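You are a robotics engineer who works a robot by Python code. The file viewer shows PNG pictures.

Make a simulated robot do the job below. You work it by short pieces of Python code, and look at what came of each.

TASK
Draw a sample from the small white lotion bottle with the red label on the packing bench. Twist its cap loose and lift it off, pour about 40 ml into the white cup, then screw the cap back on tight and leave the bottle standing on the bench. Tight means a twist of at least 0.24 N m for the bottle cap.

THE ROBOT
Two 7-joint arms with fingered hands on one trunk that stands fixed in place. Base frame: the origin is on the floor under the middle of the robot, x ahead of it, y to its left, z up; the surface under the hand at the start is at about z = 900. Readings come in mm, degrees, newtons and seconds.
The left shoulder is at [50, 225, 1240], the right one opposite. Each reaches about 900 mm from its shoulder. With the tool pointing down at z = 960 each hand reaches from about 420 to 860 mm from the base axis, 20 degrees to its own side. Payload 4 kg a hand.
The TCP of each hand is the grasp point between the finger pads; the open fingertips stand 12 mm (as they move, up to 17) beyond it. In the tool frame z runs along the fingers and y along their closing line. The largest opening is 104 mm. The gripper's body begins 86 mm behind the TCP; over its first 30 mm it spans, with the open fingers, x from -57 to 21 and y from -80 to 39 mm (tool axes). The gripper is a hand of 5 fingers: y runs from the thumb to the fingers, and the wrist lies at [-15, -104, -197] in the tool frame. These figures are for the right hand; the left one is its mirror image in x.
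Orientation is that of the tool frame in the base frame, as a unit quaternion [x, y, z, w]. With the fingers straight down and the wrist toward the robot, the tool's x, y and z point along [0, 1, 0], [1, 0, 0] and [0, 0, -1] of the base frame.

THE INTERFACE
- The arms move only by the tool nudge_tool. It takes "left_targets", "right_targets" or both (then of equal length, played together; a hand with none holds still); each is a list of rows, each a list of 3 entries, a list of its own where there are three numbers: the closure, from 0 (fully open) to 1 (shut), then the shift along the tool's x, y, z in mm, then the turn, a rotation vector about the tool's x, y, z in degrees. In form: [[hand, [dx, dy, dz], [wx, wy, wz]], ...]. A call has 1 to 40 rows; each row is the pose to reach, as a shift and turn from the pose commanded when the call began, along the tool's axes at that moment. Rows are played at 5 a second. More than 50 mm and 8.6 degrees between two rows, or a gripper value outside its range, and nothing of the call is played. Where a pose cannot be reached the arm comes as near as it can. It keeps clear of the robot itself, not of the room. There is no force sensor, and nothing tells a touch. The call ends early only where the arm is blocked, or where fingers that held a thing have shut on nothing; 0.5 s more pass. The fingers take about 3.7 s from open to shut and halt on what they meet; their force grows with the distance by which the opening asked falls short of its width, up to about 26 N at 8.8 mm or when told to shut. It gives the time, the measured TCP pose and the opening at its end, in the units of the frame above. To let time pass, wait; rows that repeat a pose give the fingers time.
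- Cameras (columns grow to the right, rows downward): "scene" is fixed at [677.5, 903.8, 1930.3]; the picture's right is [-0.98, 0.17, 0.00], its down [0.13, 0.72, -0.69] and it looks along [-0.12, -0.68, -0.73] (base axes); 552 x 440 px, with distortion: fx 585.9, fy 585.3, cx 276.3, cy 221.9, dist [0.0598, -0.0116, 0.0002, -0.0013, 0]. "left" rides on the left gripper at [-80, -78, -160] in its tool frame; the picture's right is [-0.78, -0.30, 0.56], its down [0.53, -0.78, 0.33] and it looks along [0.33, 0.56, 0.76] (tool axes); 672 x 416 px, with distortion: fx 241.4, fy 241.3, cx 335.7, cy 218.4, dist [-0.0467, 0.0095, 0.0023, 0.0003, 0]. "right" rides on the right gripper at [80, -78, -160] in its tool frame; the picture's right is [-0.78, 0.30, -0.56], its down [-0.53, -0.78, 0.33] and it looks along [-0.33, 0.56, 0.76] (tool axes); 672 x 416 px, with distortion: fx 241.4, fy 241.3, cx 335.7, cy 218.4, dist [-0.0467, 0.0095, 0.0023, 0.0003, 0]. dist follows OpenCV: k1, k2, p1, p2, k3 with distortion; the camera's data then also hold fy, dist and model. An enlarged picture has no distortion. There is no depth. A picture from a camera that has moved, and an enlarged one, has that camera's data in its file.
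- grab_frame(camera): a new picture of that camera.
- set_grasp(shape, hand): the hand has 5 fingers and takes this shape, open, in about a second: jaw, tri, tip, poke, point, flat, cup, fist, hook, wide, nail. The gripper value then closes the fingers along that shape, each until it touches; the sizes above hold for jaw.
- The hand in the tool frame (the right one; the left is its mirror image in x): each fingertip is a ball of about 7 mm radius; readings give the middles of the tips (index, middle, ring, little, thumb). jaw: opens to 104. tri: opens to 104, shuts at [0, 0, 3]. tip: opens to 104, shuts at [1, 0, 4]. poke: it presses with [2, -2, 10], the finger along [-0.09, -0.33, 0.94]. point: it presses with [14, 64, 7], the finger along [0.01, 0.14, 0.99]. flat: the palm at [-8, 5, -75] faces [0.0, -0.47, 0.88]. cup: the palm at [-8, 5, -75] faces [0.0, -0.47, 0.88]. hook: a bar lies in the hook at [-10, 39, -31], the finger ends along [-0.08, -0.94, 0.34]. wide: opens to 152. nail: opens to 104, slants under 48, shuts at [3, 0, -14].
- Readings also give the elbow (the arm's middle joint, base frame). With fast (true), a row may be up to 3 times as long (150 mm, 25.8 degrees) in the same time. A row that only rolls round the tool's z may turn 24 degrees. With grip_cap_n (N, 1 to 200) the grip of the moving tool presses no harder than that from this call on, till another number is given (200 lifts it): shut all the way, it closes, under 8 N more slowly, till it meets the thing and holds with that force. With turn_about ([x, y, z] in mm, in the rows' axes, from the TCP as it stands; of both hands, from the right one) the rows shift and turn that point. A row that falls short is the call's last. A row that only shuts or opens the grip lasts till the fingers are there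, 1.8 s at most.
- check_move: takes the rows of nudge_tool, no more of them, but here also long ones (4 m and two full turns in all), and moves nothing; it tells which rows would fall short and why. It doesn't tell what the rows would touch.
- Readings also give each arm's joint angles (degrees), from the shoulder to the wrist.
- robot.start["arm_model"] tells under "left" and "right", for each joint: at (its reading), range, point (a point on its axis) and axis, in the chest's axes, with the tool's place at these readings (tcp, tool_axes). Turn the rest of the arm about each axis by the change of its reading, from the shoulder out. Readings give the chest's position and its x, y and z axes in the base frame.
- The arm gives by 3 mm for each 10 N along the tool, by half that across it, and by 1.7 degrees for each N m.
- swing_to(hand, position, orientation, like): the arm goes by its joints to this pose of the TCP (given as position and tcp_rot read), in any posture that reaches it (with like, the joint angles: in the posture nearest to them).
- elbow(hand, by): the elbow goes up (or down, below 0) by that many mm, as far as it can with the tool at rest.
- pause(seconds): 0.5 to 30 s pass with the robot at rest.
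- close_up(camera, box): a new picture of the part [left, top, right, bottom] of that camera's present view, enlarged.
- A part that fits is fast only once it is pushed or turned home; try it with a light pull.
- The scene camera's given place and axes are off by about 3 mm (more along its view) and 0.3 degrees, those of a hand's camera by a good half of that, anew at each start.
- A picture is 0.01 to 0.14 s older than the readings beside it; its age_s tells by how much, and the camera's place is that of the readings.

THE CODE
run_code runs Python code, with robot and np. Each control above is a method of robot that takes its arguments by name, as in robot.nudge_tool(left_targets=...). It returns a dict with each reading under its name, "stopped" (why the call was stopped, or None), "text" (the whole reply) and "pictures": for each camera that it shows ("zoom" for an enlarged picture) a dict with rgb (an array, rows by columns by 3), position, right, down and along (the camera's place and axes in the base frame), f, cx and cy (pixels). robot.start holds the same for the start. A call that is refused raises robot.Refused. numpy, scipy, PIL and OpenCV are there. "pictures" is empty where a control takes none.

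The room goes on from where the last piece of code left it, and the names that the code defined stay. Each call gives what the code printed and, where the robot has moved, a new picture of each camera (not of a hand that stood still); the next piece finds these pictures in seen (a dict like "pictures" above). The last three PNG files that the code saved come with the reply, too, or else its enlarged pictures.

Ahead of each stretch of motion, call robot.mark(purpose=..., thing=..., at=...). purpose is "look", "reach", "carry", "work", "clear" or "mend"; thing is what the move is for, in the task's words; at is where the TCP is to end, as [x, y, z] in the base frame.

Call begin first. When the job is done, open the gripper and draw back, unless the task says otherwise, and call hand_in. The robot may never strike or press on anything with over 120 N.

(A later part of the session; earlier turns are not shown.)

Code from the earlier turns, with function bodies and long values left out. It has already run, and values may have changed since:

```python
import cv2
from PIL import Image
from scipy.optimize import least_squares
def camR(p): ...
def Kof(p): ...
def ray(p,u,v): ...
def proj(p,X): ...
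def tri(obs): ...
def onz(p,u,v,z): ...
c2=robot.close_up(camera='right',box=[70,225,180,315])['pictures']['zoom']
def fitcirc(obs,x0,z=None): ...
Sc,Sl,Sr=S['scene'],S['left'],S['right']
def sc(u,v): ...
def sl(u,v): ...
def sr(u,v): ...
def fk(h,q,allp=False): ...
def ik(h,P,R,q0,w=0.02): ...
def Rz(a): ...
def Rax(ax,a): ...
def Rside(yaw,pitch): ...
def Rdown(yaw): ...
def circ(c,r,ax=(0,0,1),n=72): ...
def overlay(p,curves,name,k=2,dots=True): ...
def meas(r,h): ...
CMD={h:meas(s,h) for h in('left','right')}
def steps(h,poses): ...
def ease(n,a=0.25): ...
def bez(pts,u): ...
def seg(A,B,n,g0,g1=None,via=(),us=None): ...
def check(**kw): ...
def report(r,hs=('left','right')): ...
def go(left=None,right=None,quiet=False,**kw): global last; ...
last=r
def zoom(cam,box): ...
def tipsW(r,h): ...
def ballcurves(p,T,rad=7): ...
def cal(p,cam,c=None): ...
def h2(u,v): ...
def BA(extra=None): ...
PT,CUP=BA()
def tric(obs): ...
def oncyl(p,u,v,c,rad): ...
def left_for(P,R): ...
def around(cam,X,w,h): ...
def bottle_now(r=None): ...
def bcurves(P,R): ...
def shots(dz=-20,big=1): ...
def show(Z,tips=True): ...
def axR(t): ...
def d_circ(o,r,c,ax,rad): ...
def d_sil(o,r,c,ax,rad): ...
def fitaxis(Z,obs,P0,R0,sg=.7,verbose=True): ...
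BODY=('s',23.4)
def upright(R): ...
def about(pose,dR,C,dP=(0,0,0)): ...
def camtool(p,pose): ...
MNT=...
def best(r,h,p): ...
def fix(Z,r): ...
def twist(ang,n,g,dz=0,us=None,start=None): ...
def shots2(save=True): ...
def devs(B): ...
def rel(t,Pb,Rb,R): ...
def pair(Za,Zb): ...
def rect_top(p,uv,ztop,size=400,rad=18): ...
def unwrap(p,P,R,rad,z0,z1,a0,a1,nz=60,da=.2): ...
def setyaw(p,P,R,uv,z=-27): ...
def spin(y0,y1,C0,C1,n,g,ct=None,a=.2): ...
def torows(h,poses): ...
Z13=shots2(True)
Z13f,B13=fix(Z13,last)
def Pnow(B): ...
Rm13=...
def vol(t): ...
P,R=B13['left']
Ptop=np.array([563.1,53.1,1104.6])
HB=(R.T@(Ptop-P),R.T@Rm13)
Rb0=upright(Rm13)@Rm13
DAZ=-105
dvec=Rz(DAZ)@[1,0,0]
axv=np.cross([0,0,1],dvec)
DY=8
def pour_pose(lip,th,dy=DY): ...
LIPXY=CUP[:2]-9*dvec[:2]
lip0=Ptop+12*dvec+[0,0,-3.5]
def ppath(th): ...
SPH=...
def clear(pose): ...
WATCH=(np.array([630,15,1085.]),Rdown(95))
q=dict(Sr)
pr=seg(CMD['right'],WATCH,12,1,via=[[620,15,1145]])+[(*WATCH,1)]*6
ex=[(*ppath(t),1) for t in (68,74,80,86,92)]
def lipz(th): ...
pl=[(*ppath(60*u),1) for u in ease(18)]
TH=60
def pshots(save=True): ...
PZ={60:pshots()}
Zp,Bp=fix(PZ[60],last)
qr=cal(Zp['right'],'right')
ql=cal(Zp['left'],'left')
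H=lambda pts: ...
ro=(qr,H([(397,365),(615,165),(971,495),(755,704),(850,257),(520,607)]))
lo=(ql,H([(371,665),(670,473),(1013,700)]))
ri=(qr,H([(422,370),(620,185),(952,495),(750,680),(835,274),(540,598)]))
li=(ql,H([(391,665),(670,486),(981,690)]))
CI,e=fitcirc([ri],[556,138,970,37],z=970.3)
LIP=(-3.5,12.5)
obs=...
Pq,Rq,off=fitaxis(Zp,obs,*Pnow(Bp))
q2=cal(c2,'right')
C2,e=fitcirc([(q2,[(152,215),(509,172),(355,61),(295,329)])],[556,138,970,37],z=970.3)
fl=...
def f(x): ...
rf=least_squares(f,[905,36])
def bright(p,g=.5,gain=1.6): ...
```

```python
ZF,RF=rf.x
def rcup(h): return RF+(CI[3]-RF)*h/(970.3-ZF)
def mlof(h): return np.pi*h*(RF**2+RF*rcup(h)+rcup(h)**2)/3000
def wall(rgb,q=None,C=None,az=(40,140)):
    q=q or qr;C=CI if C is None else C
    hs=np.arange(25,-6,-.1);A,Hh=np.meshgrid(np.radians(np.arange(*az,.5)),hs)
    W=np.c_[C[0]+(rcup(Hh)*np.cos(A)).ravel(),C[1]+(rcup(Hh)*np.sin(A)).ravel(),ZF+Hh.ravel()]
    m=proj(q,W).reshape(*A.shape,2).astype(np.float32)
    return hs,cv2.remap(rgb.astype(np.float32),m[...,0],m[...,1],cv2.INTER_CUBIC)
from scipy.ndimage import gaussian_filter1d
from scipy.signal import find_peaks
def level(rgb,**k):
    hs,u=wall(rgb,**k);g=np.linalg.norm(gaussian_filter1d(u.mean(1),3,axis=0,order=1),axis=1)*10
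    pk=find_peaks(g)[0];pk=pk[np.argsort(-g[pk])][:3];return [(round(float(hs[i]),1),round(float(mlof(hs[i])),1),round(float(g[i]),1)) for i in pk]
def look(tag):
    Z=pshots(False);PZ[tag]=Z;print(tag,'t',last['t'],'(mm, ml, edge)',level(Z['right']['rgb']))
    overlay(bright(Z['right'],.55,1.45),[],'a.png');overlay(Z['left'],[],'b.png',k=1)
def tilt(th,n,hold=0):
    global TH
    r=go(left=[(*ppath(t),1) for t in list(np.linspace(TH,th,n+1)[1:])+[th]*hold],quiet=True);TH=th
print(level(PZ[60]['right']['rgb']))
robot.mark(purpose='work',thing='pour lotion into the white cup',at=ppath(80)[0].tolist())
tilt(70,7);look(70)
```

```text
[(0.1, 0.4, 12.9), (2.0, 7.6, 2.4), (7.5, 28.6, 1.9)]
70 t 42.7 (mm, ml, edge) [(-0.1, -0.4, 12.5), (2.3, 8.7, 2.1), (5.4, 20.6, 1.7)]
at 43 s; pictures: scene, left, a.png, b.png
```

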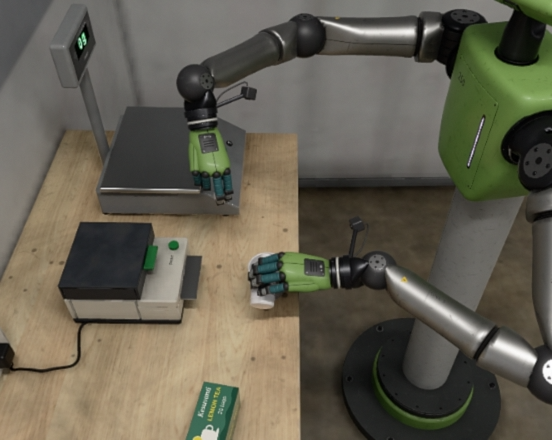

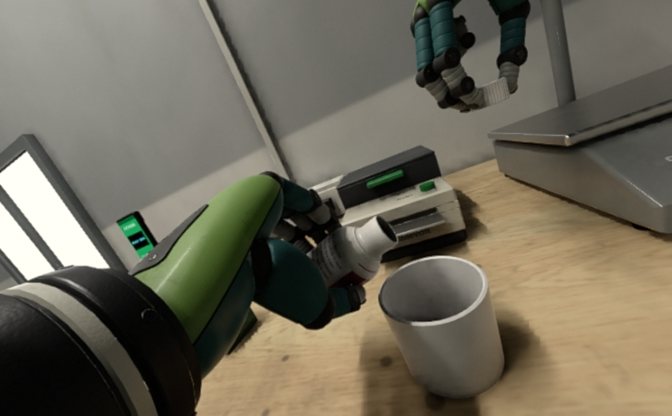

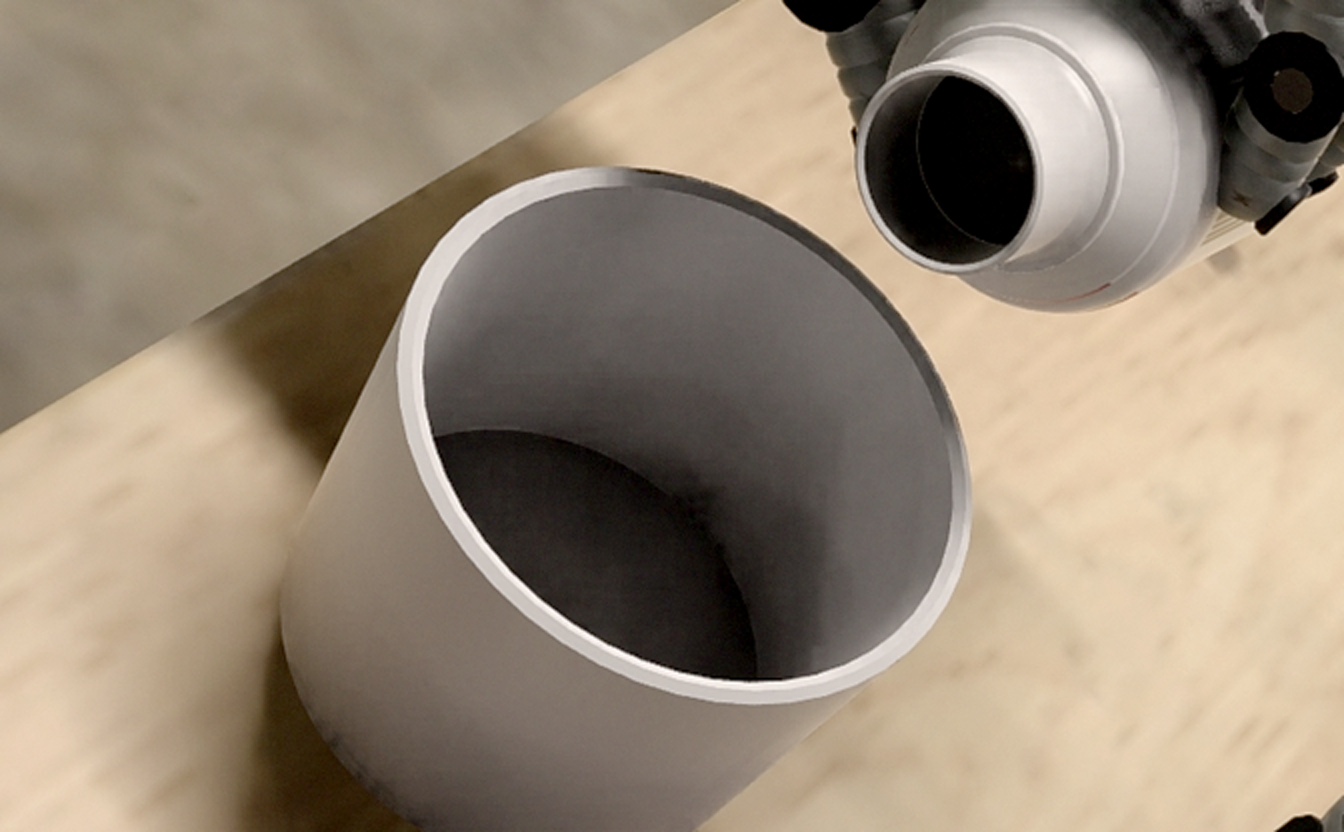

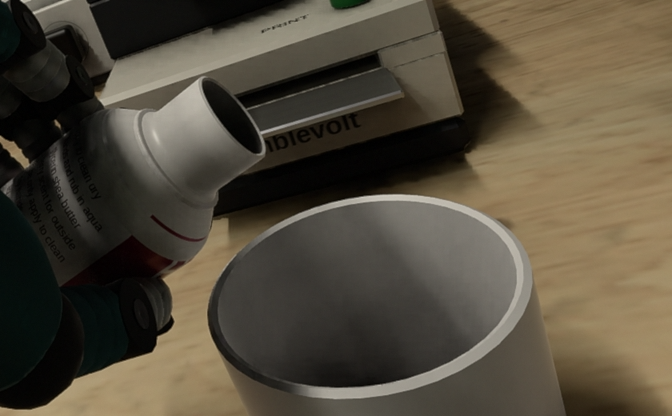

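```python
tilt(76,5);look(76)
```

```text
76 t 44.8 (mm, ml, edge) [(-0.1, -0.4, 14.7), (2.1, 8.0, 2.3), (10.8, 41.3, 1.7)]
at 45 s; pictures: scene, left, a.png, b.png
```

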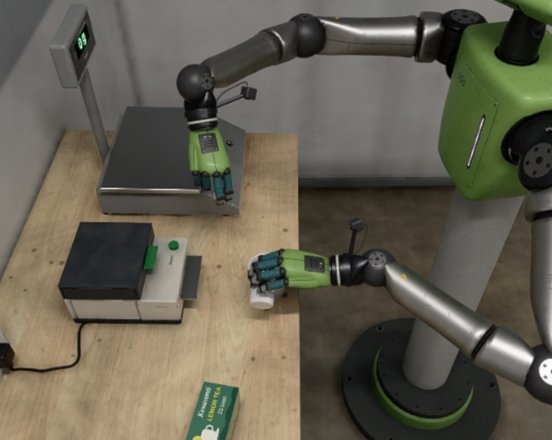

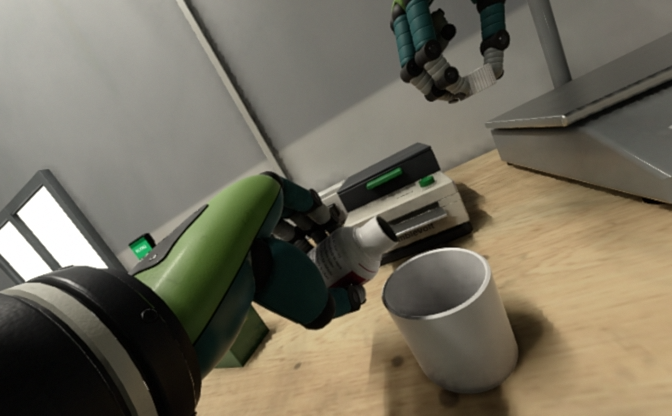

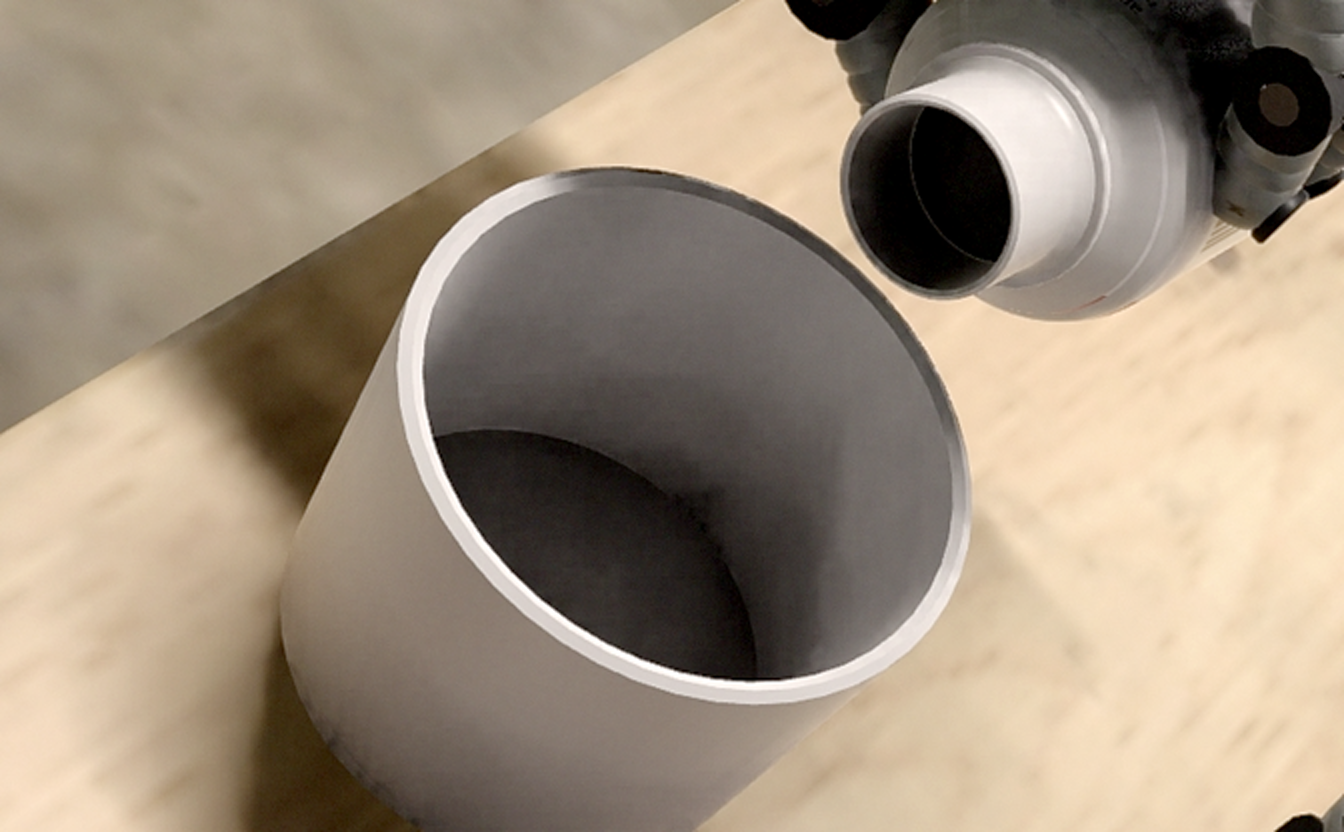

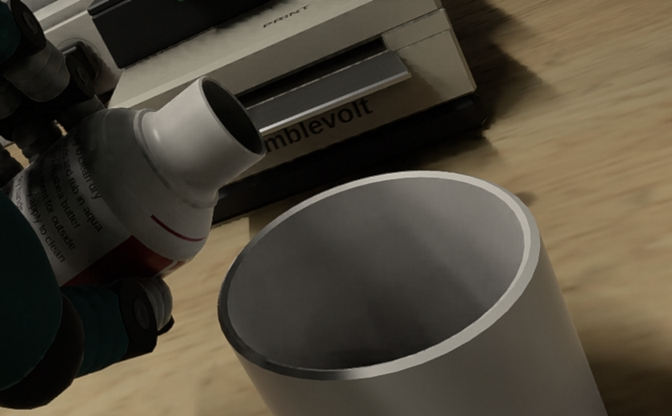

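```python
tilt(81,5);look(81)
```

```text
81 t 46.7 (mm, ml, edge) [(-0.0, -0.0, 14.2), (2.2, 8.3, 2.3), (4.8, 18.3, 1.7)]
at 47 s; pictures: scene, left, a.png, b.png
```

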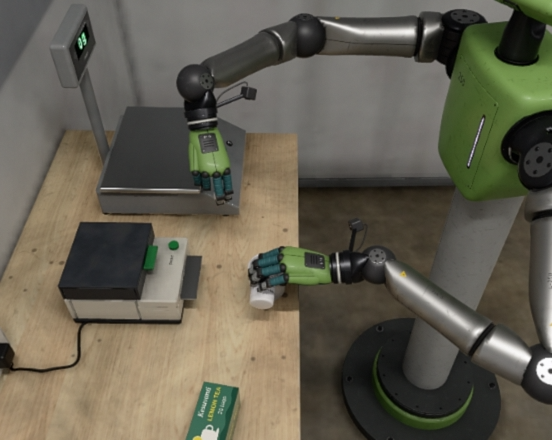

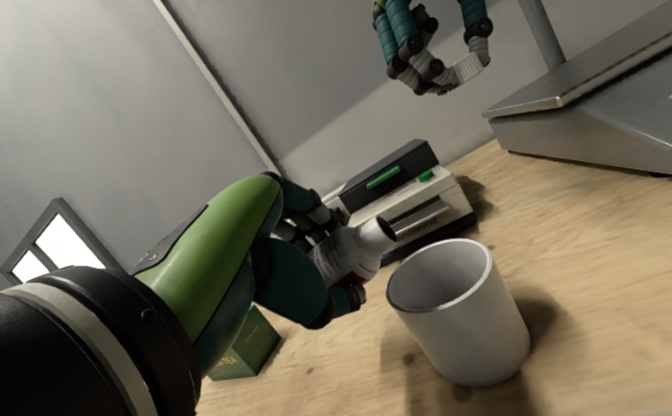

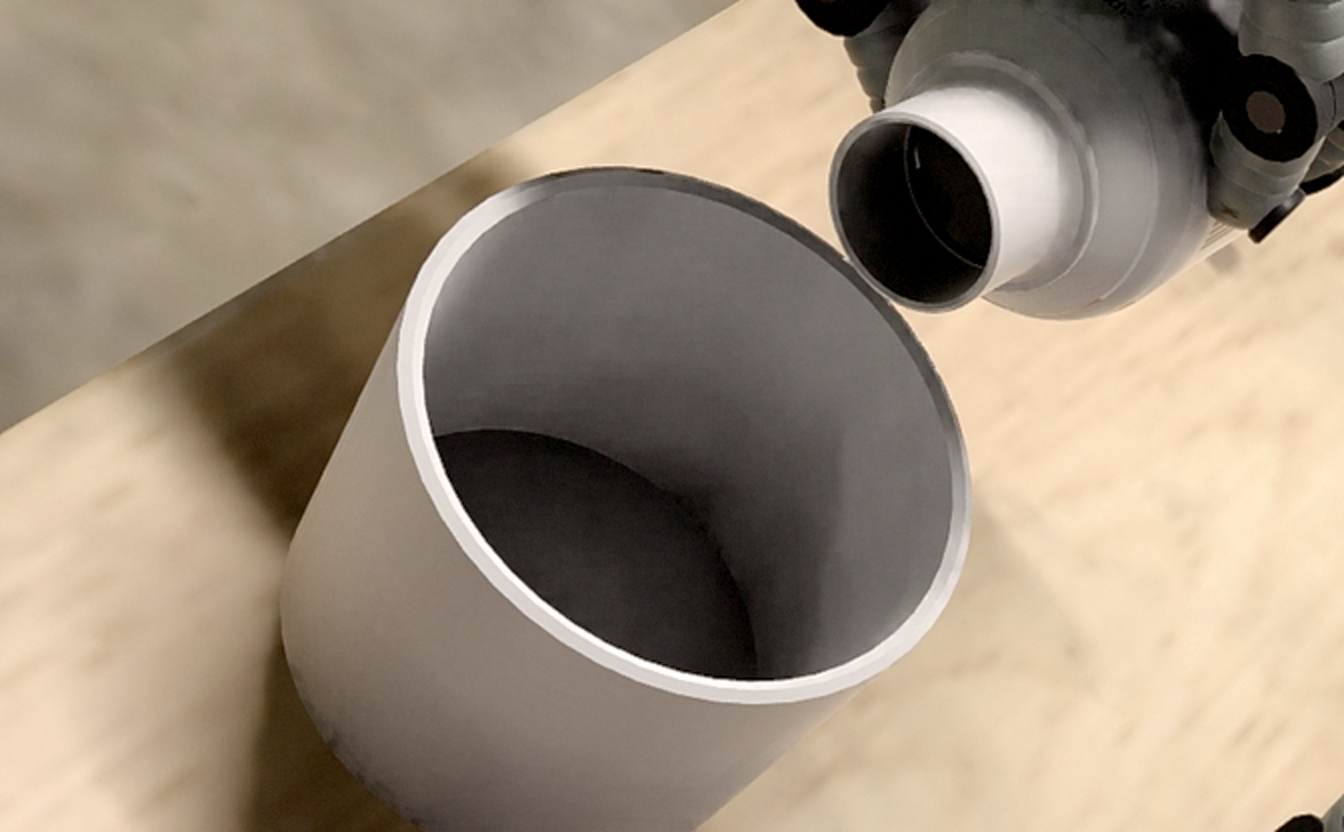

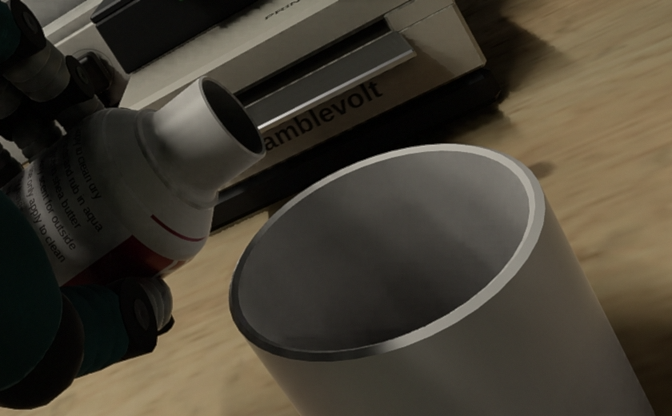

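```python
tilt(85,4);look(85)
```

```text
85 t 47.9 (mm, ml, edge) [(0.1, 0.4, 14.3), (2.2, 8.3, 2.2), (14.0, 53.7, 1.5)]
at 48 s; pictures: scene, left, a.png, b.png
```

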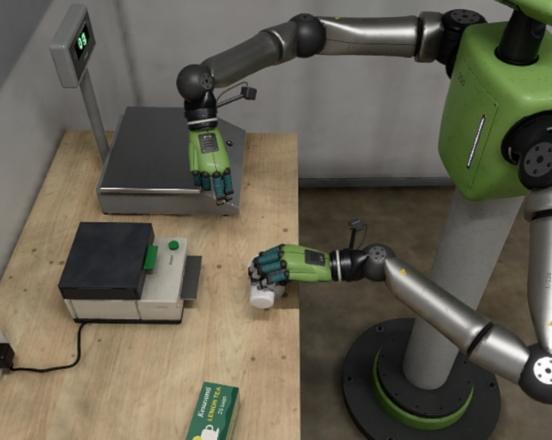

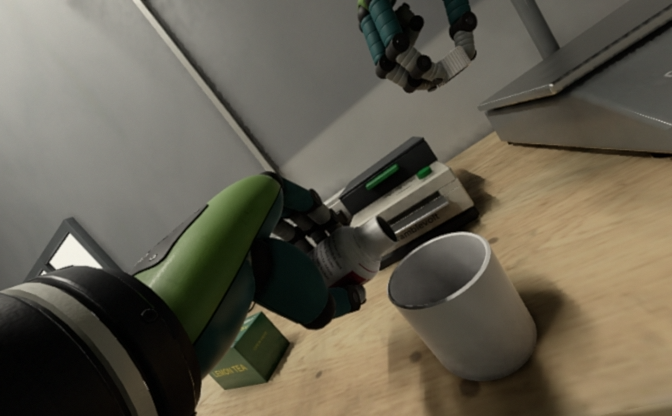

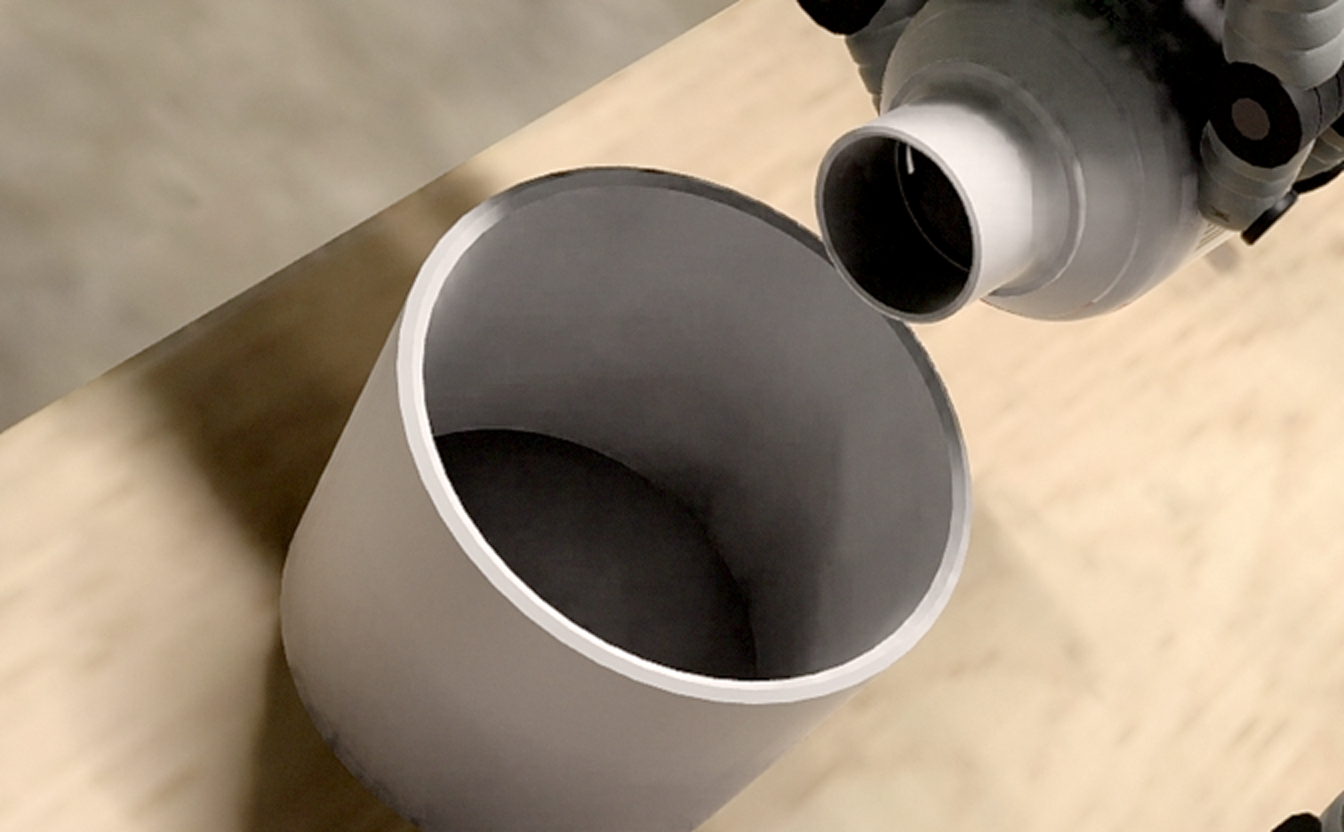

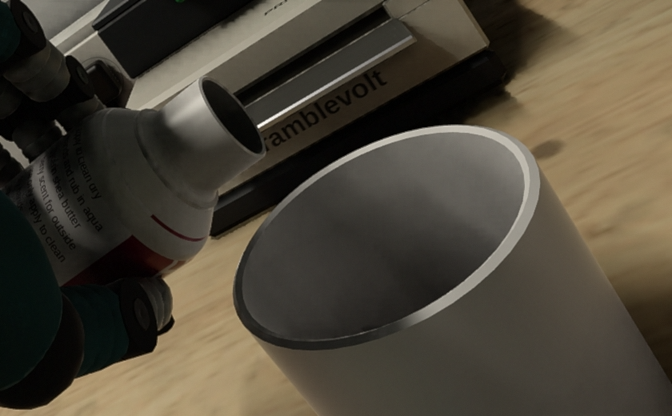

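```python
zm=zoom('right',[280,135,330,175]);overlay(bright(zm,.4,1.8),[],'a.png')
zc=zoom('right',[250,165,300,205]);overlay(bright(zc,.5,2.2),[],'b.png',k=1)
zs=zoom('scene',[225,240,317,314]);zl=zoom('left',[280,160,480,285])
Zp,Bp=fix({'scene':zs,'right':zm,'left':zl},last);devs(Bp)
Pq,Rq=Pnow(Bp);print(np.degrees(np.arccos(Rq[2,2])))
Image.fromarray(np.hstack([Z13['left']['rgb'],zl['rgb']])).save('c.png')
print(robot.grab_frame(camera='right')['text'][:200])
```

```text
right [ 630.23   15.87 1085.24] [0.23 0.87 0.24] [ 0.18  0.13 -0.25]
left [ 568.09  192.78 1008.73] [-0.53  0.19 -0.95] [-0.02  0.17  0.01]
84.93923463953763
taken
at 48 s; pictures: a.png, b.png, c.png
```

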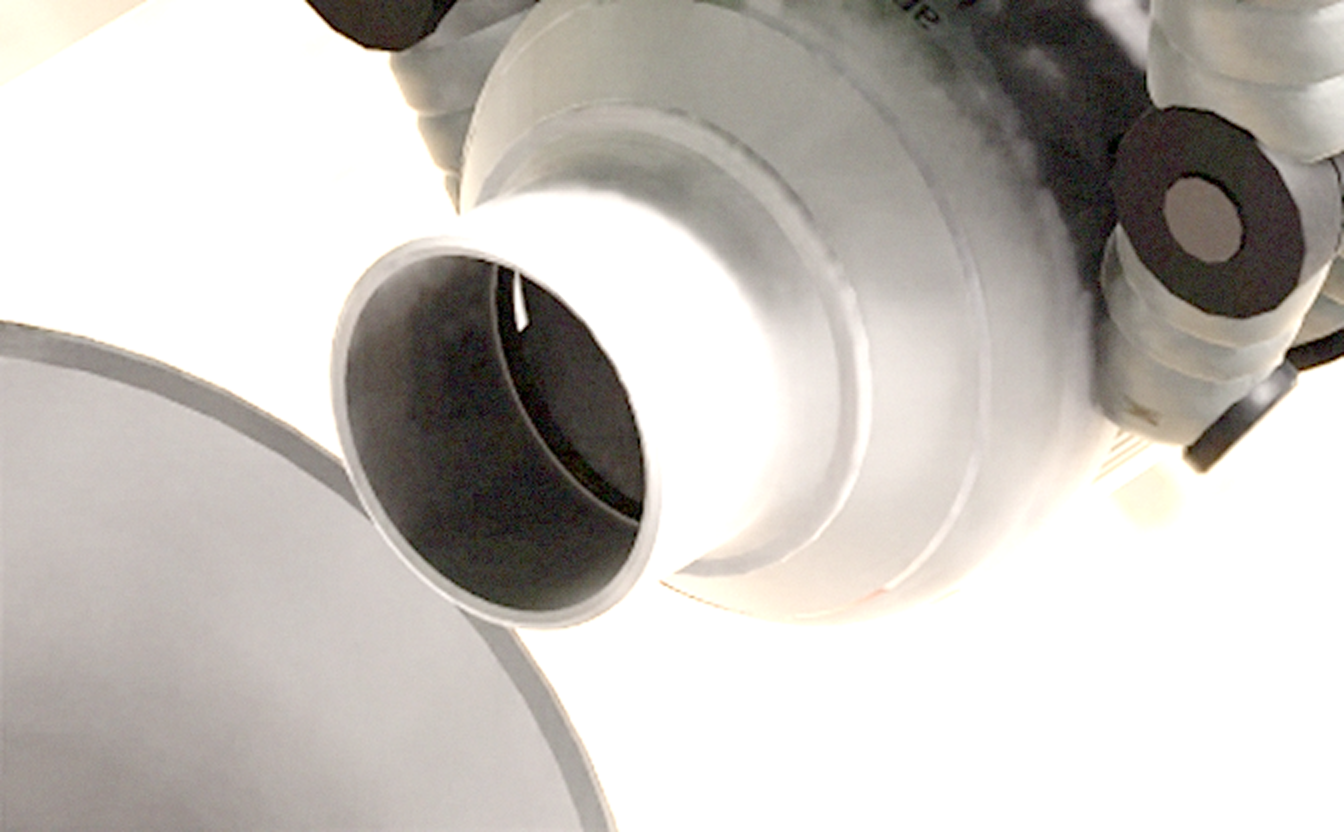

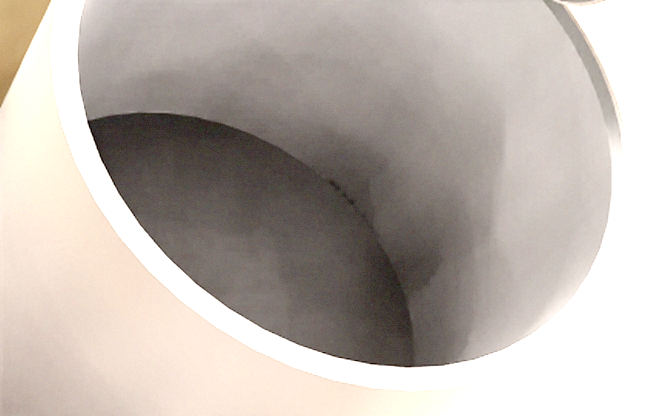

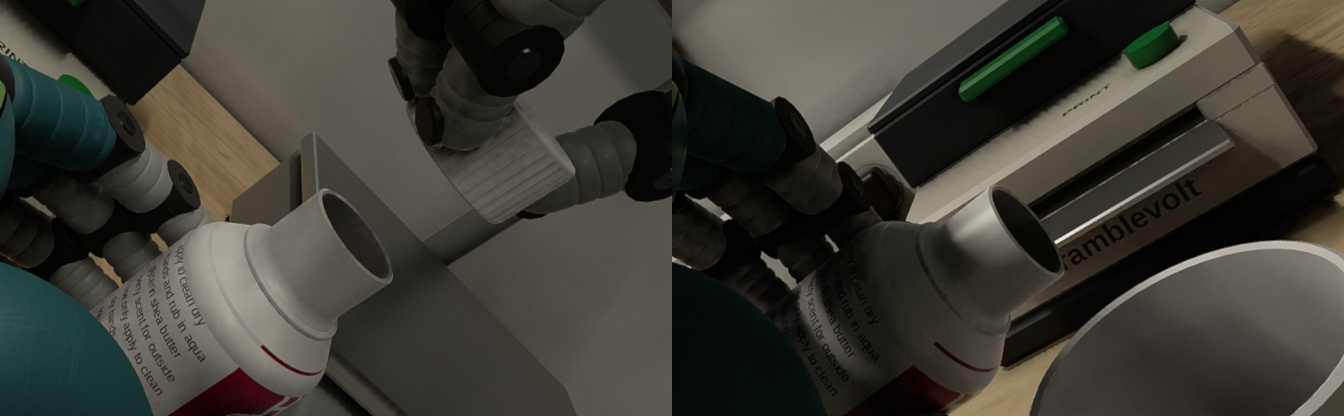

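```python
print([clear(ppath(t)) for t in (90,100,110,120)])
tilt(90,5);look(90)
```

```text
[(19, 20, 983), (24, 27, 991), (29, 34, 999), (35, 40, 999)]
90 t 49.4 (mm, ml, edge) [(-0.1, -0.4, 10.1), (2.0, 7.6, 1.7), (14.2, 54.5, 1.7)]
at 49 s; pictures: scene, left, a.png, b.png
```

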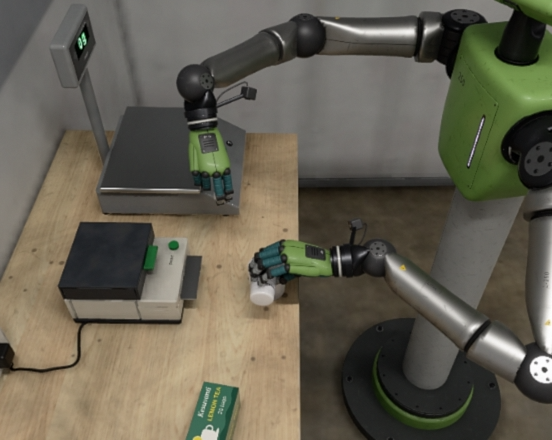

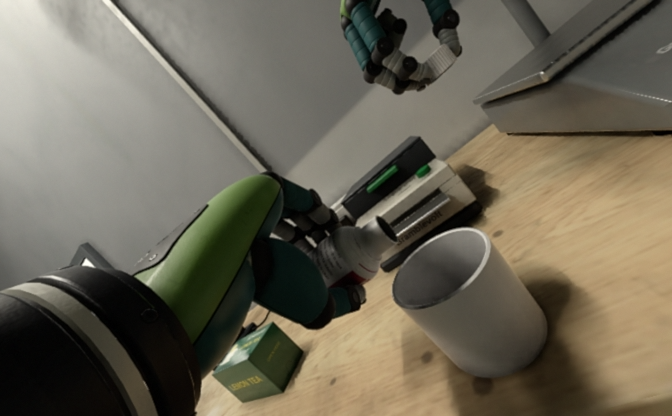

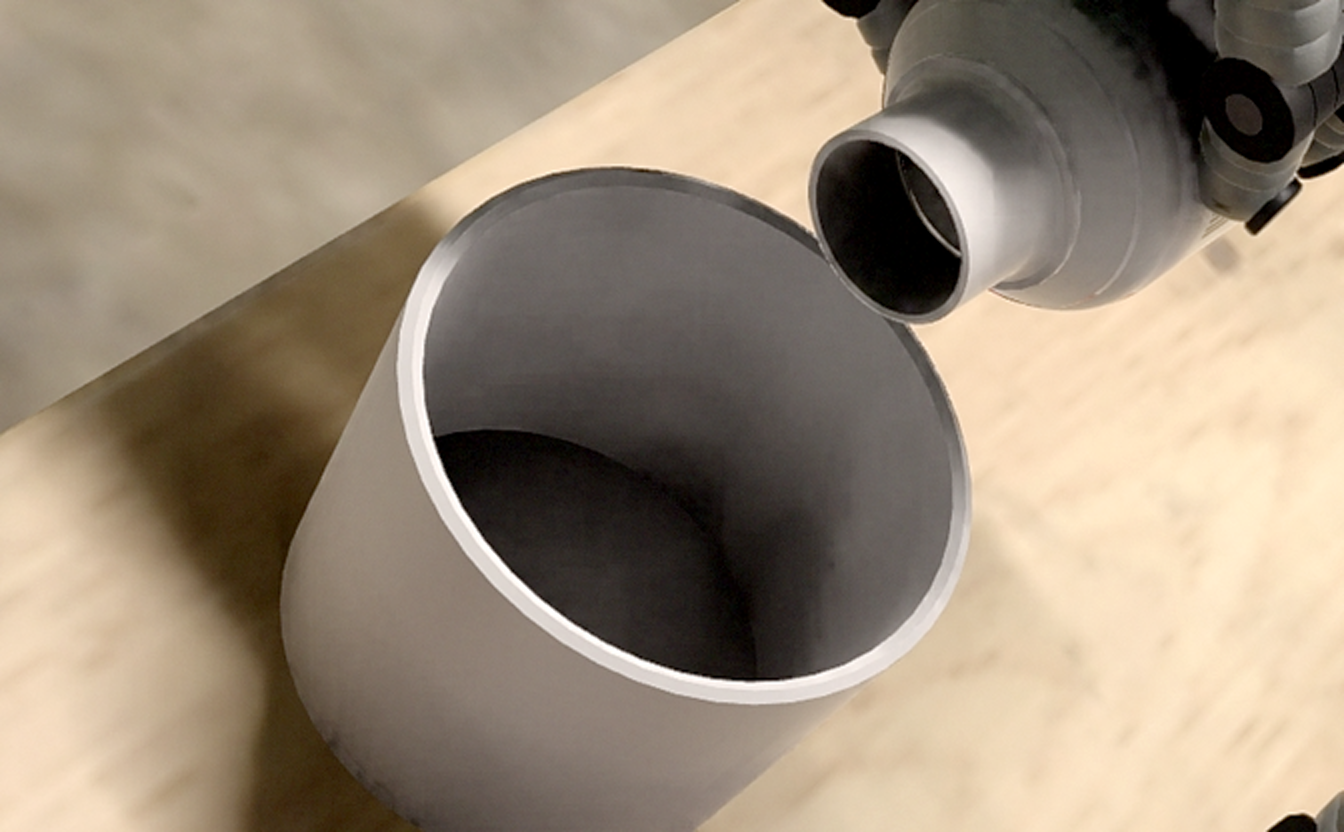

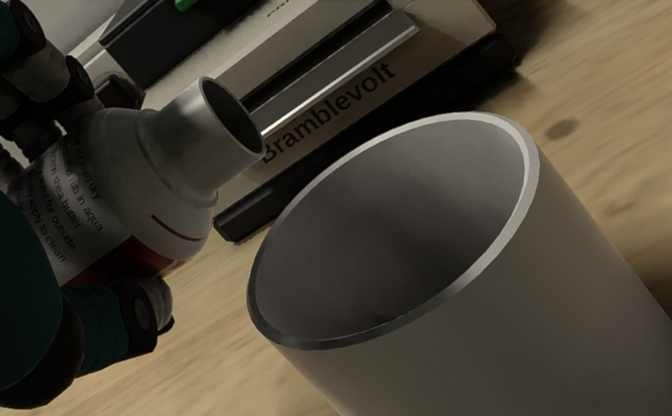

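```python
last=robot.pause(seconds=2);look('90b')
```

```text
90b t 51.4 (mm, ml, edge) [(-0.1, -0.4, 9.4), (2.1, 8.0, 1.5), (17.2, 66.1, 1.5)]
at 51 s; pictures: scene, a.png, b.png
```

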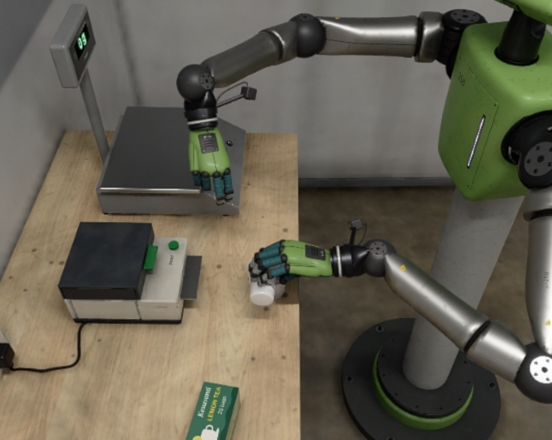

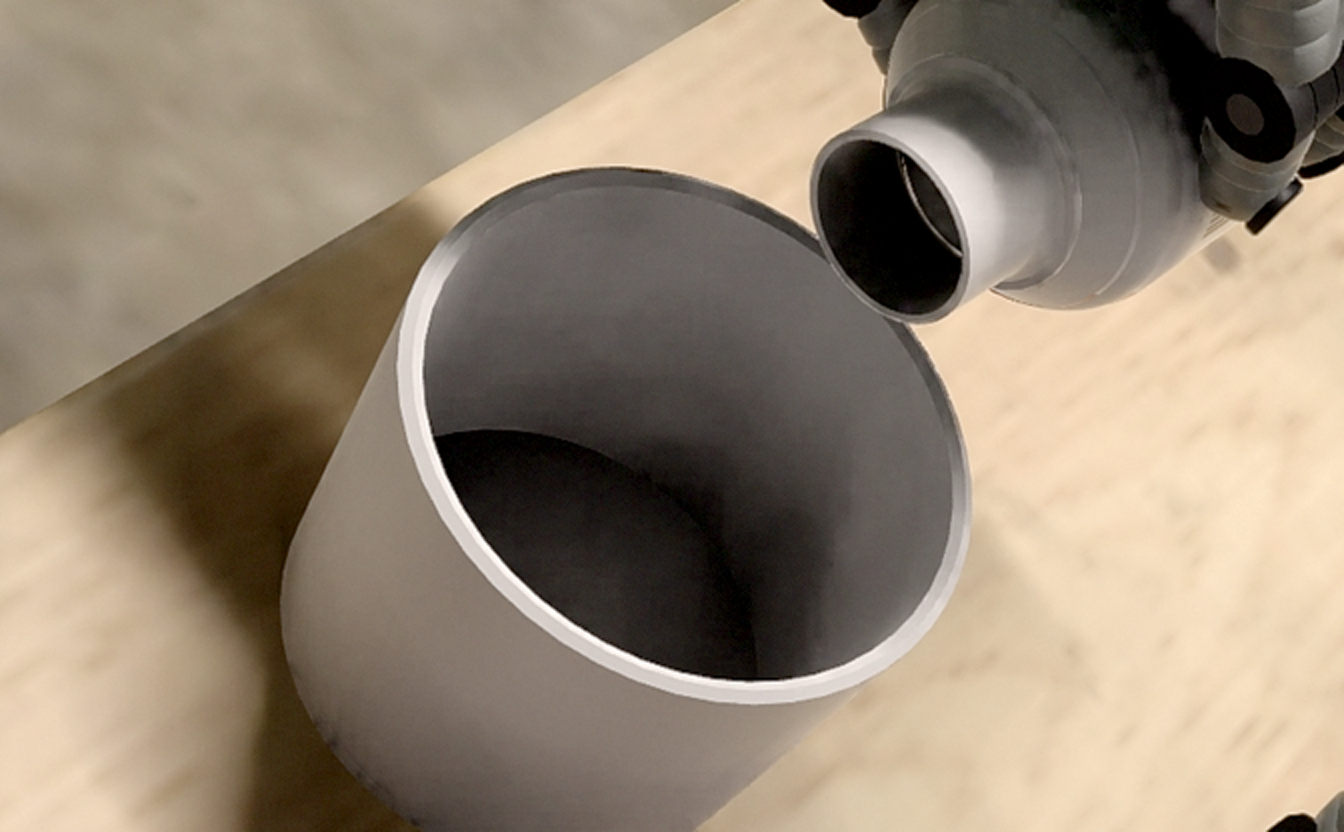

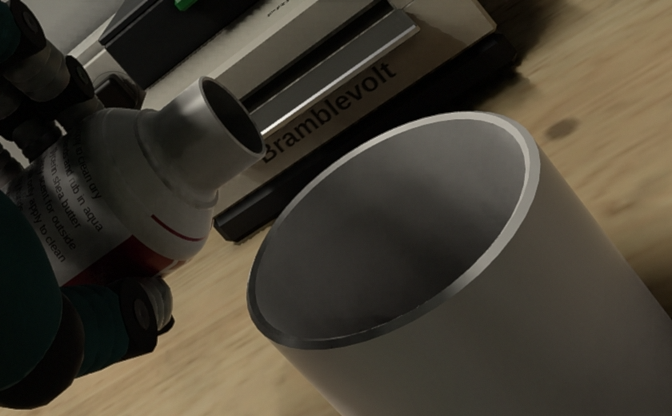

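```python
rows=[]
for k in PZ:
    hs,u=wall(PZ[k]['right']['rgb'],az=(20,160));u=np.log(np.maximum(u,1)+3);u=u-cv2.GaussianBlur(u,(0,0),25).mean(2,keepdims=True);rows.append(np.clip(128+u*500,0,255).astype(np.uint8))
rows.append(np.zeros_like(rows[0]))
Image.fromarray(np.vstack([np.hstack(rows[:4]),np.hstack(rows[4:8])])).save('a.png')
def avgzoom(cam,box,n=4):
    zs=[zoom(cam,box) for i in range(n)];q=dict(zs[0]);q['rgb']=np.mean([z['rgb'] for z in zs],0);return q
zm=avgzoom('right',[284,138,314,168]);overlay(bright(zm,.45,2.6),[],'b.png')
zl=avgzoom('left',[360,205,500,315]);overlay(bright(zl,.5,1.9),[],'c.png')
```

```text
at 51 s; pictures: a.png, b.png, c.png
```

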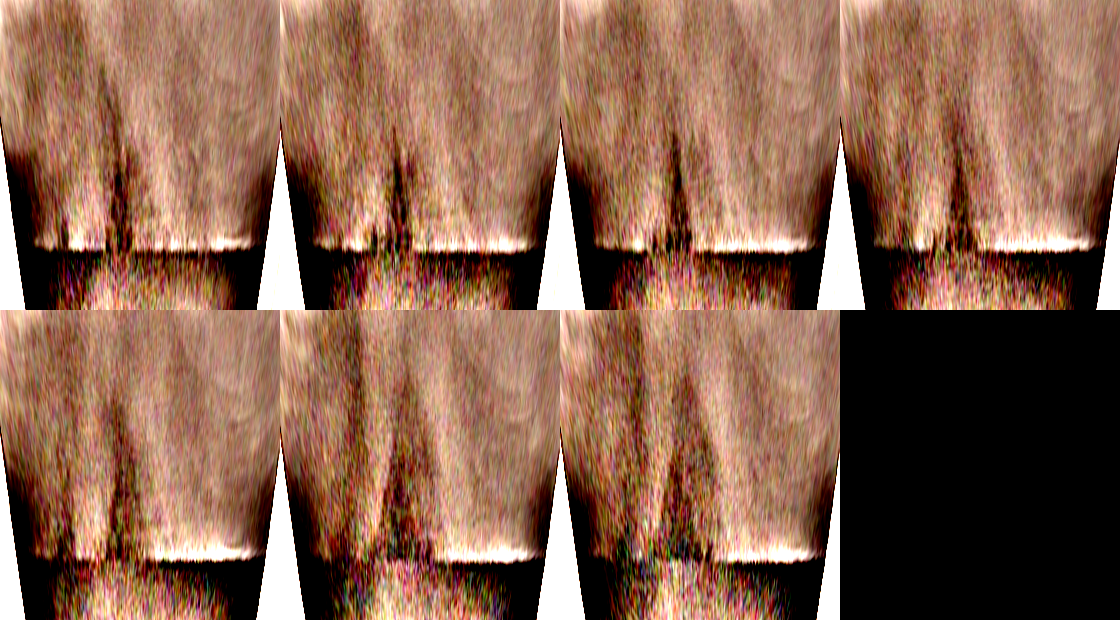

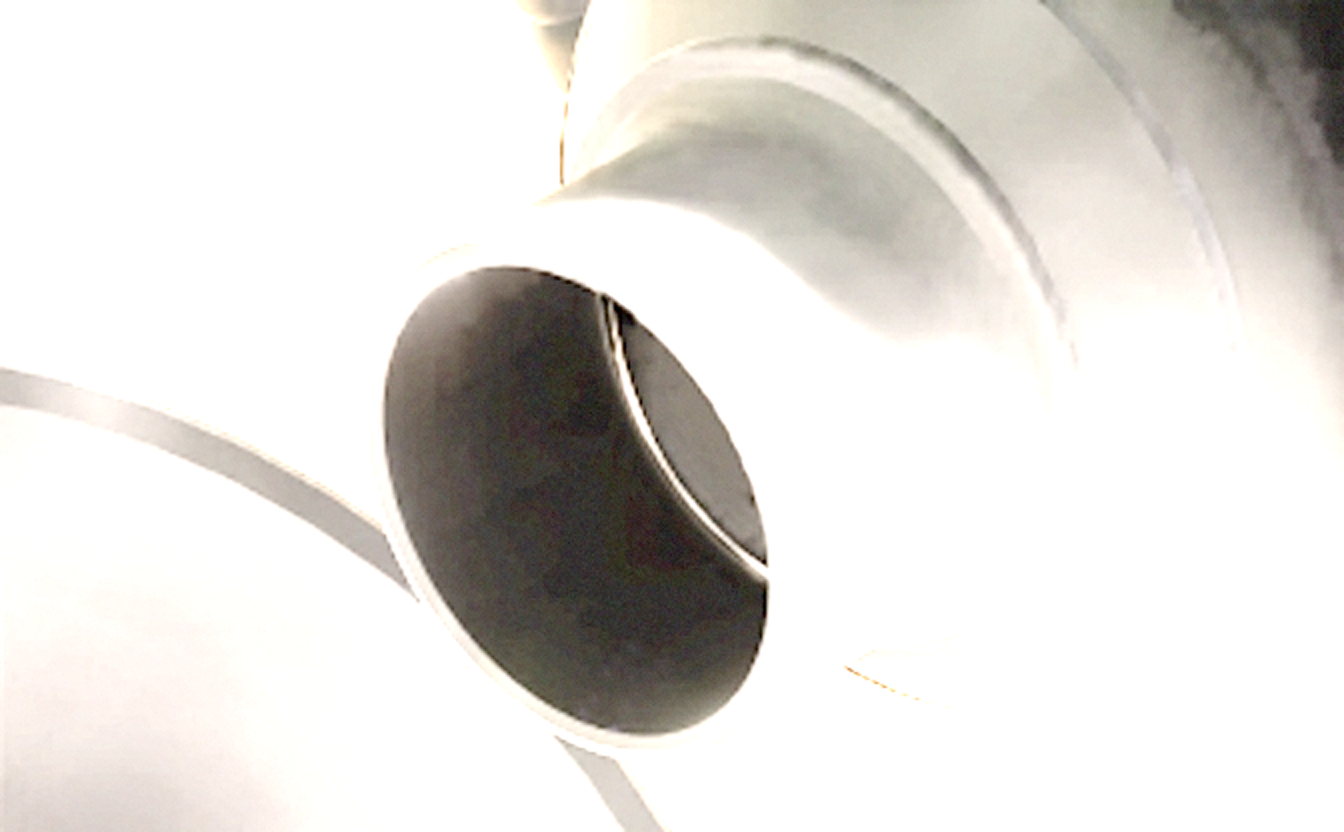

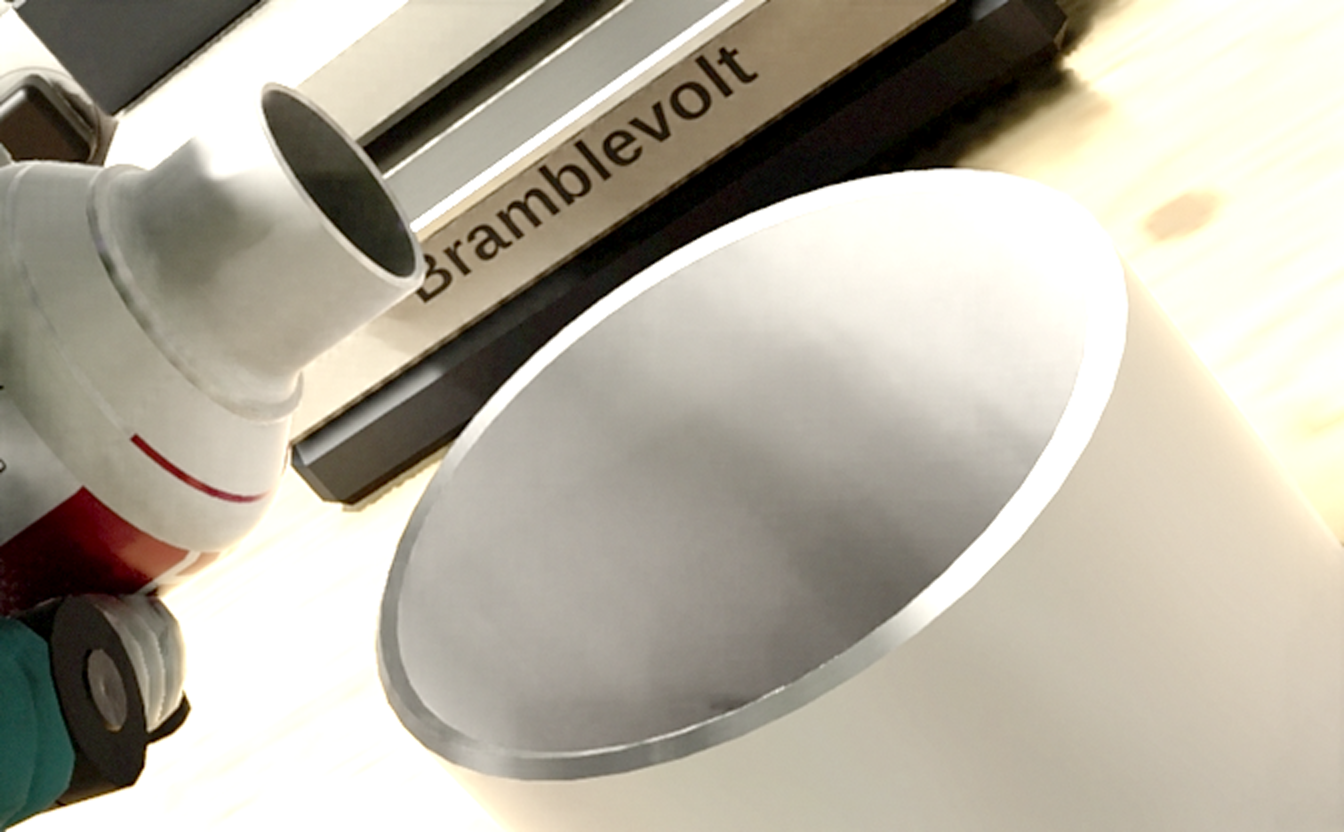

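```python
print(robot.check_move(left_targets=torows('left',[(*ppath(t),1) for t in range(95,150,5)]))['text'][:200])
tilt(96,5);look(96)
```

```text
every row is in reach
left fingertips at the last pose, as now bent (base frame): [[577.0, 142.0, 1050.0], [578.0, 150.0, 1064.0], [576.0, 156.0, 1079.0], [563.0, 163.0, 1094.0], [548.0, 183.0, 1032.0
96 t 52.9 (mm, ml, edge) [(0.2, 0.8, 6.8), (22.2, 85.8, 1.3), (5.8, 22.1, 1.3)]
at 53 s; pictures: scene, left, a.png, b.png
```

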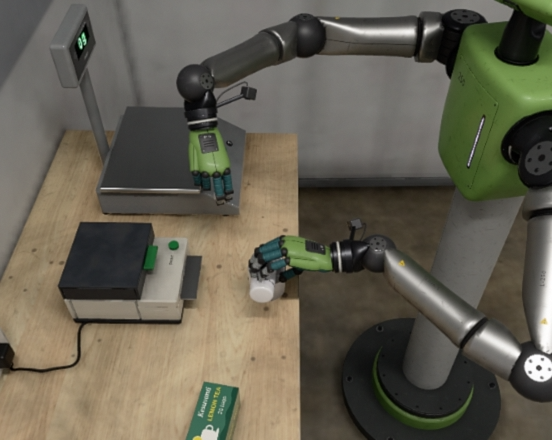

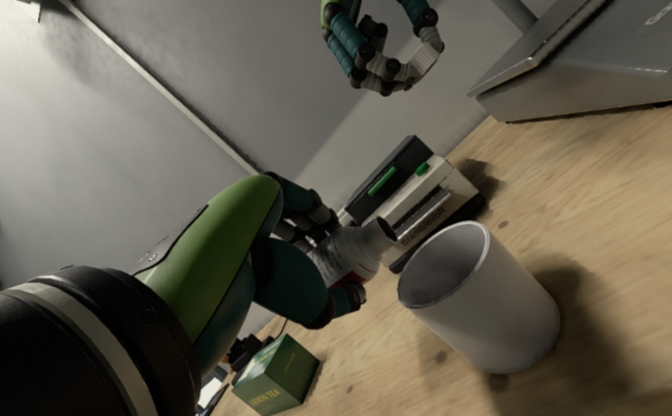

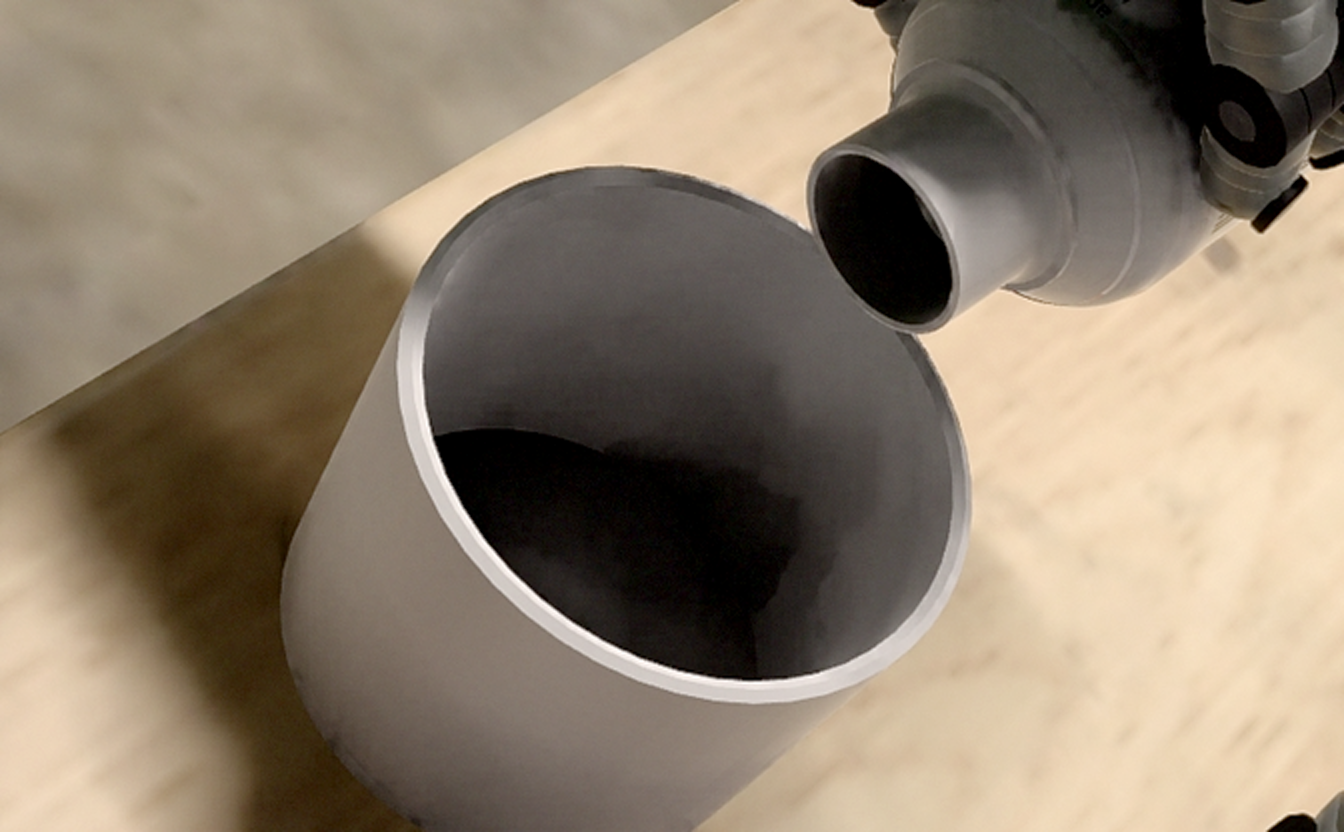

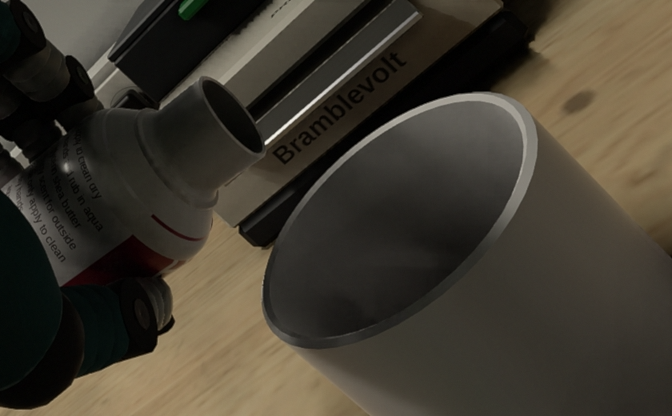

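```python
def look(tag):
    Z=pshots(False);PZ[tag]=Z;print(tag,'t',last['t'],'(mm, ml, edge)',level(Z['right']['rgb'],az=(95,140)))
    overlay(bright(Z['right'],.42,1.55),[],'a.png');overlay(bright(Z['left'],.55,1.5),[],'b.png',k=1)
tilt(103,6);look(103)
```

```text
103 t 55.3 (mm, ml, edge) [(0.1, 0.4, 13.4), (2.4, 9.1, 1.7), (5.4, 20.6, 1.6)]
at 55 s; pictures: scene, left, a.png, b.png
```

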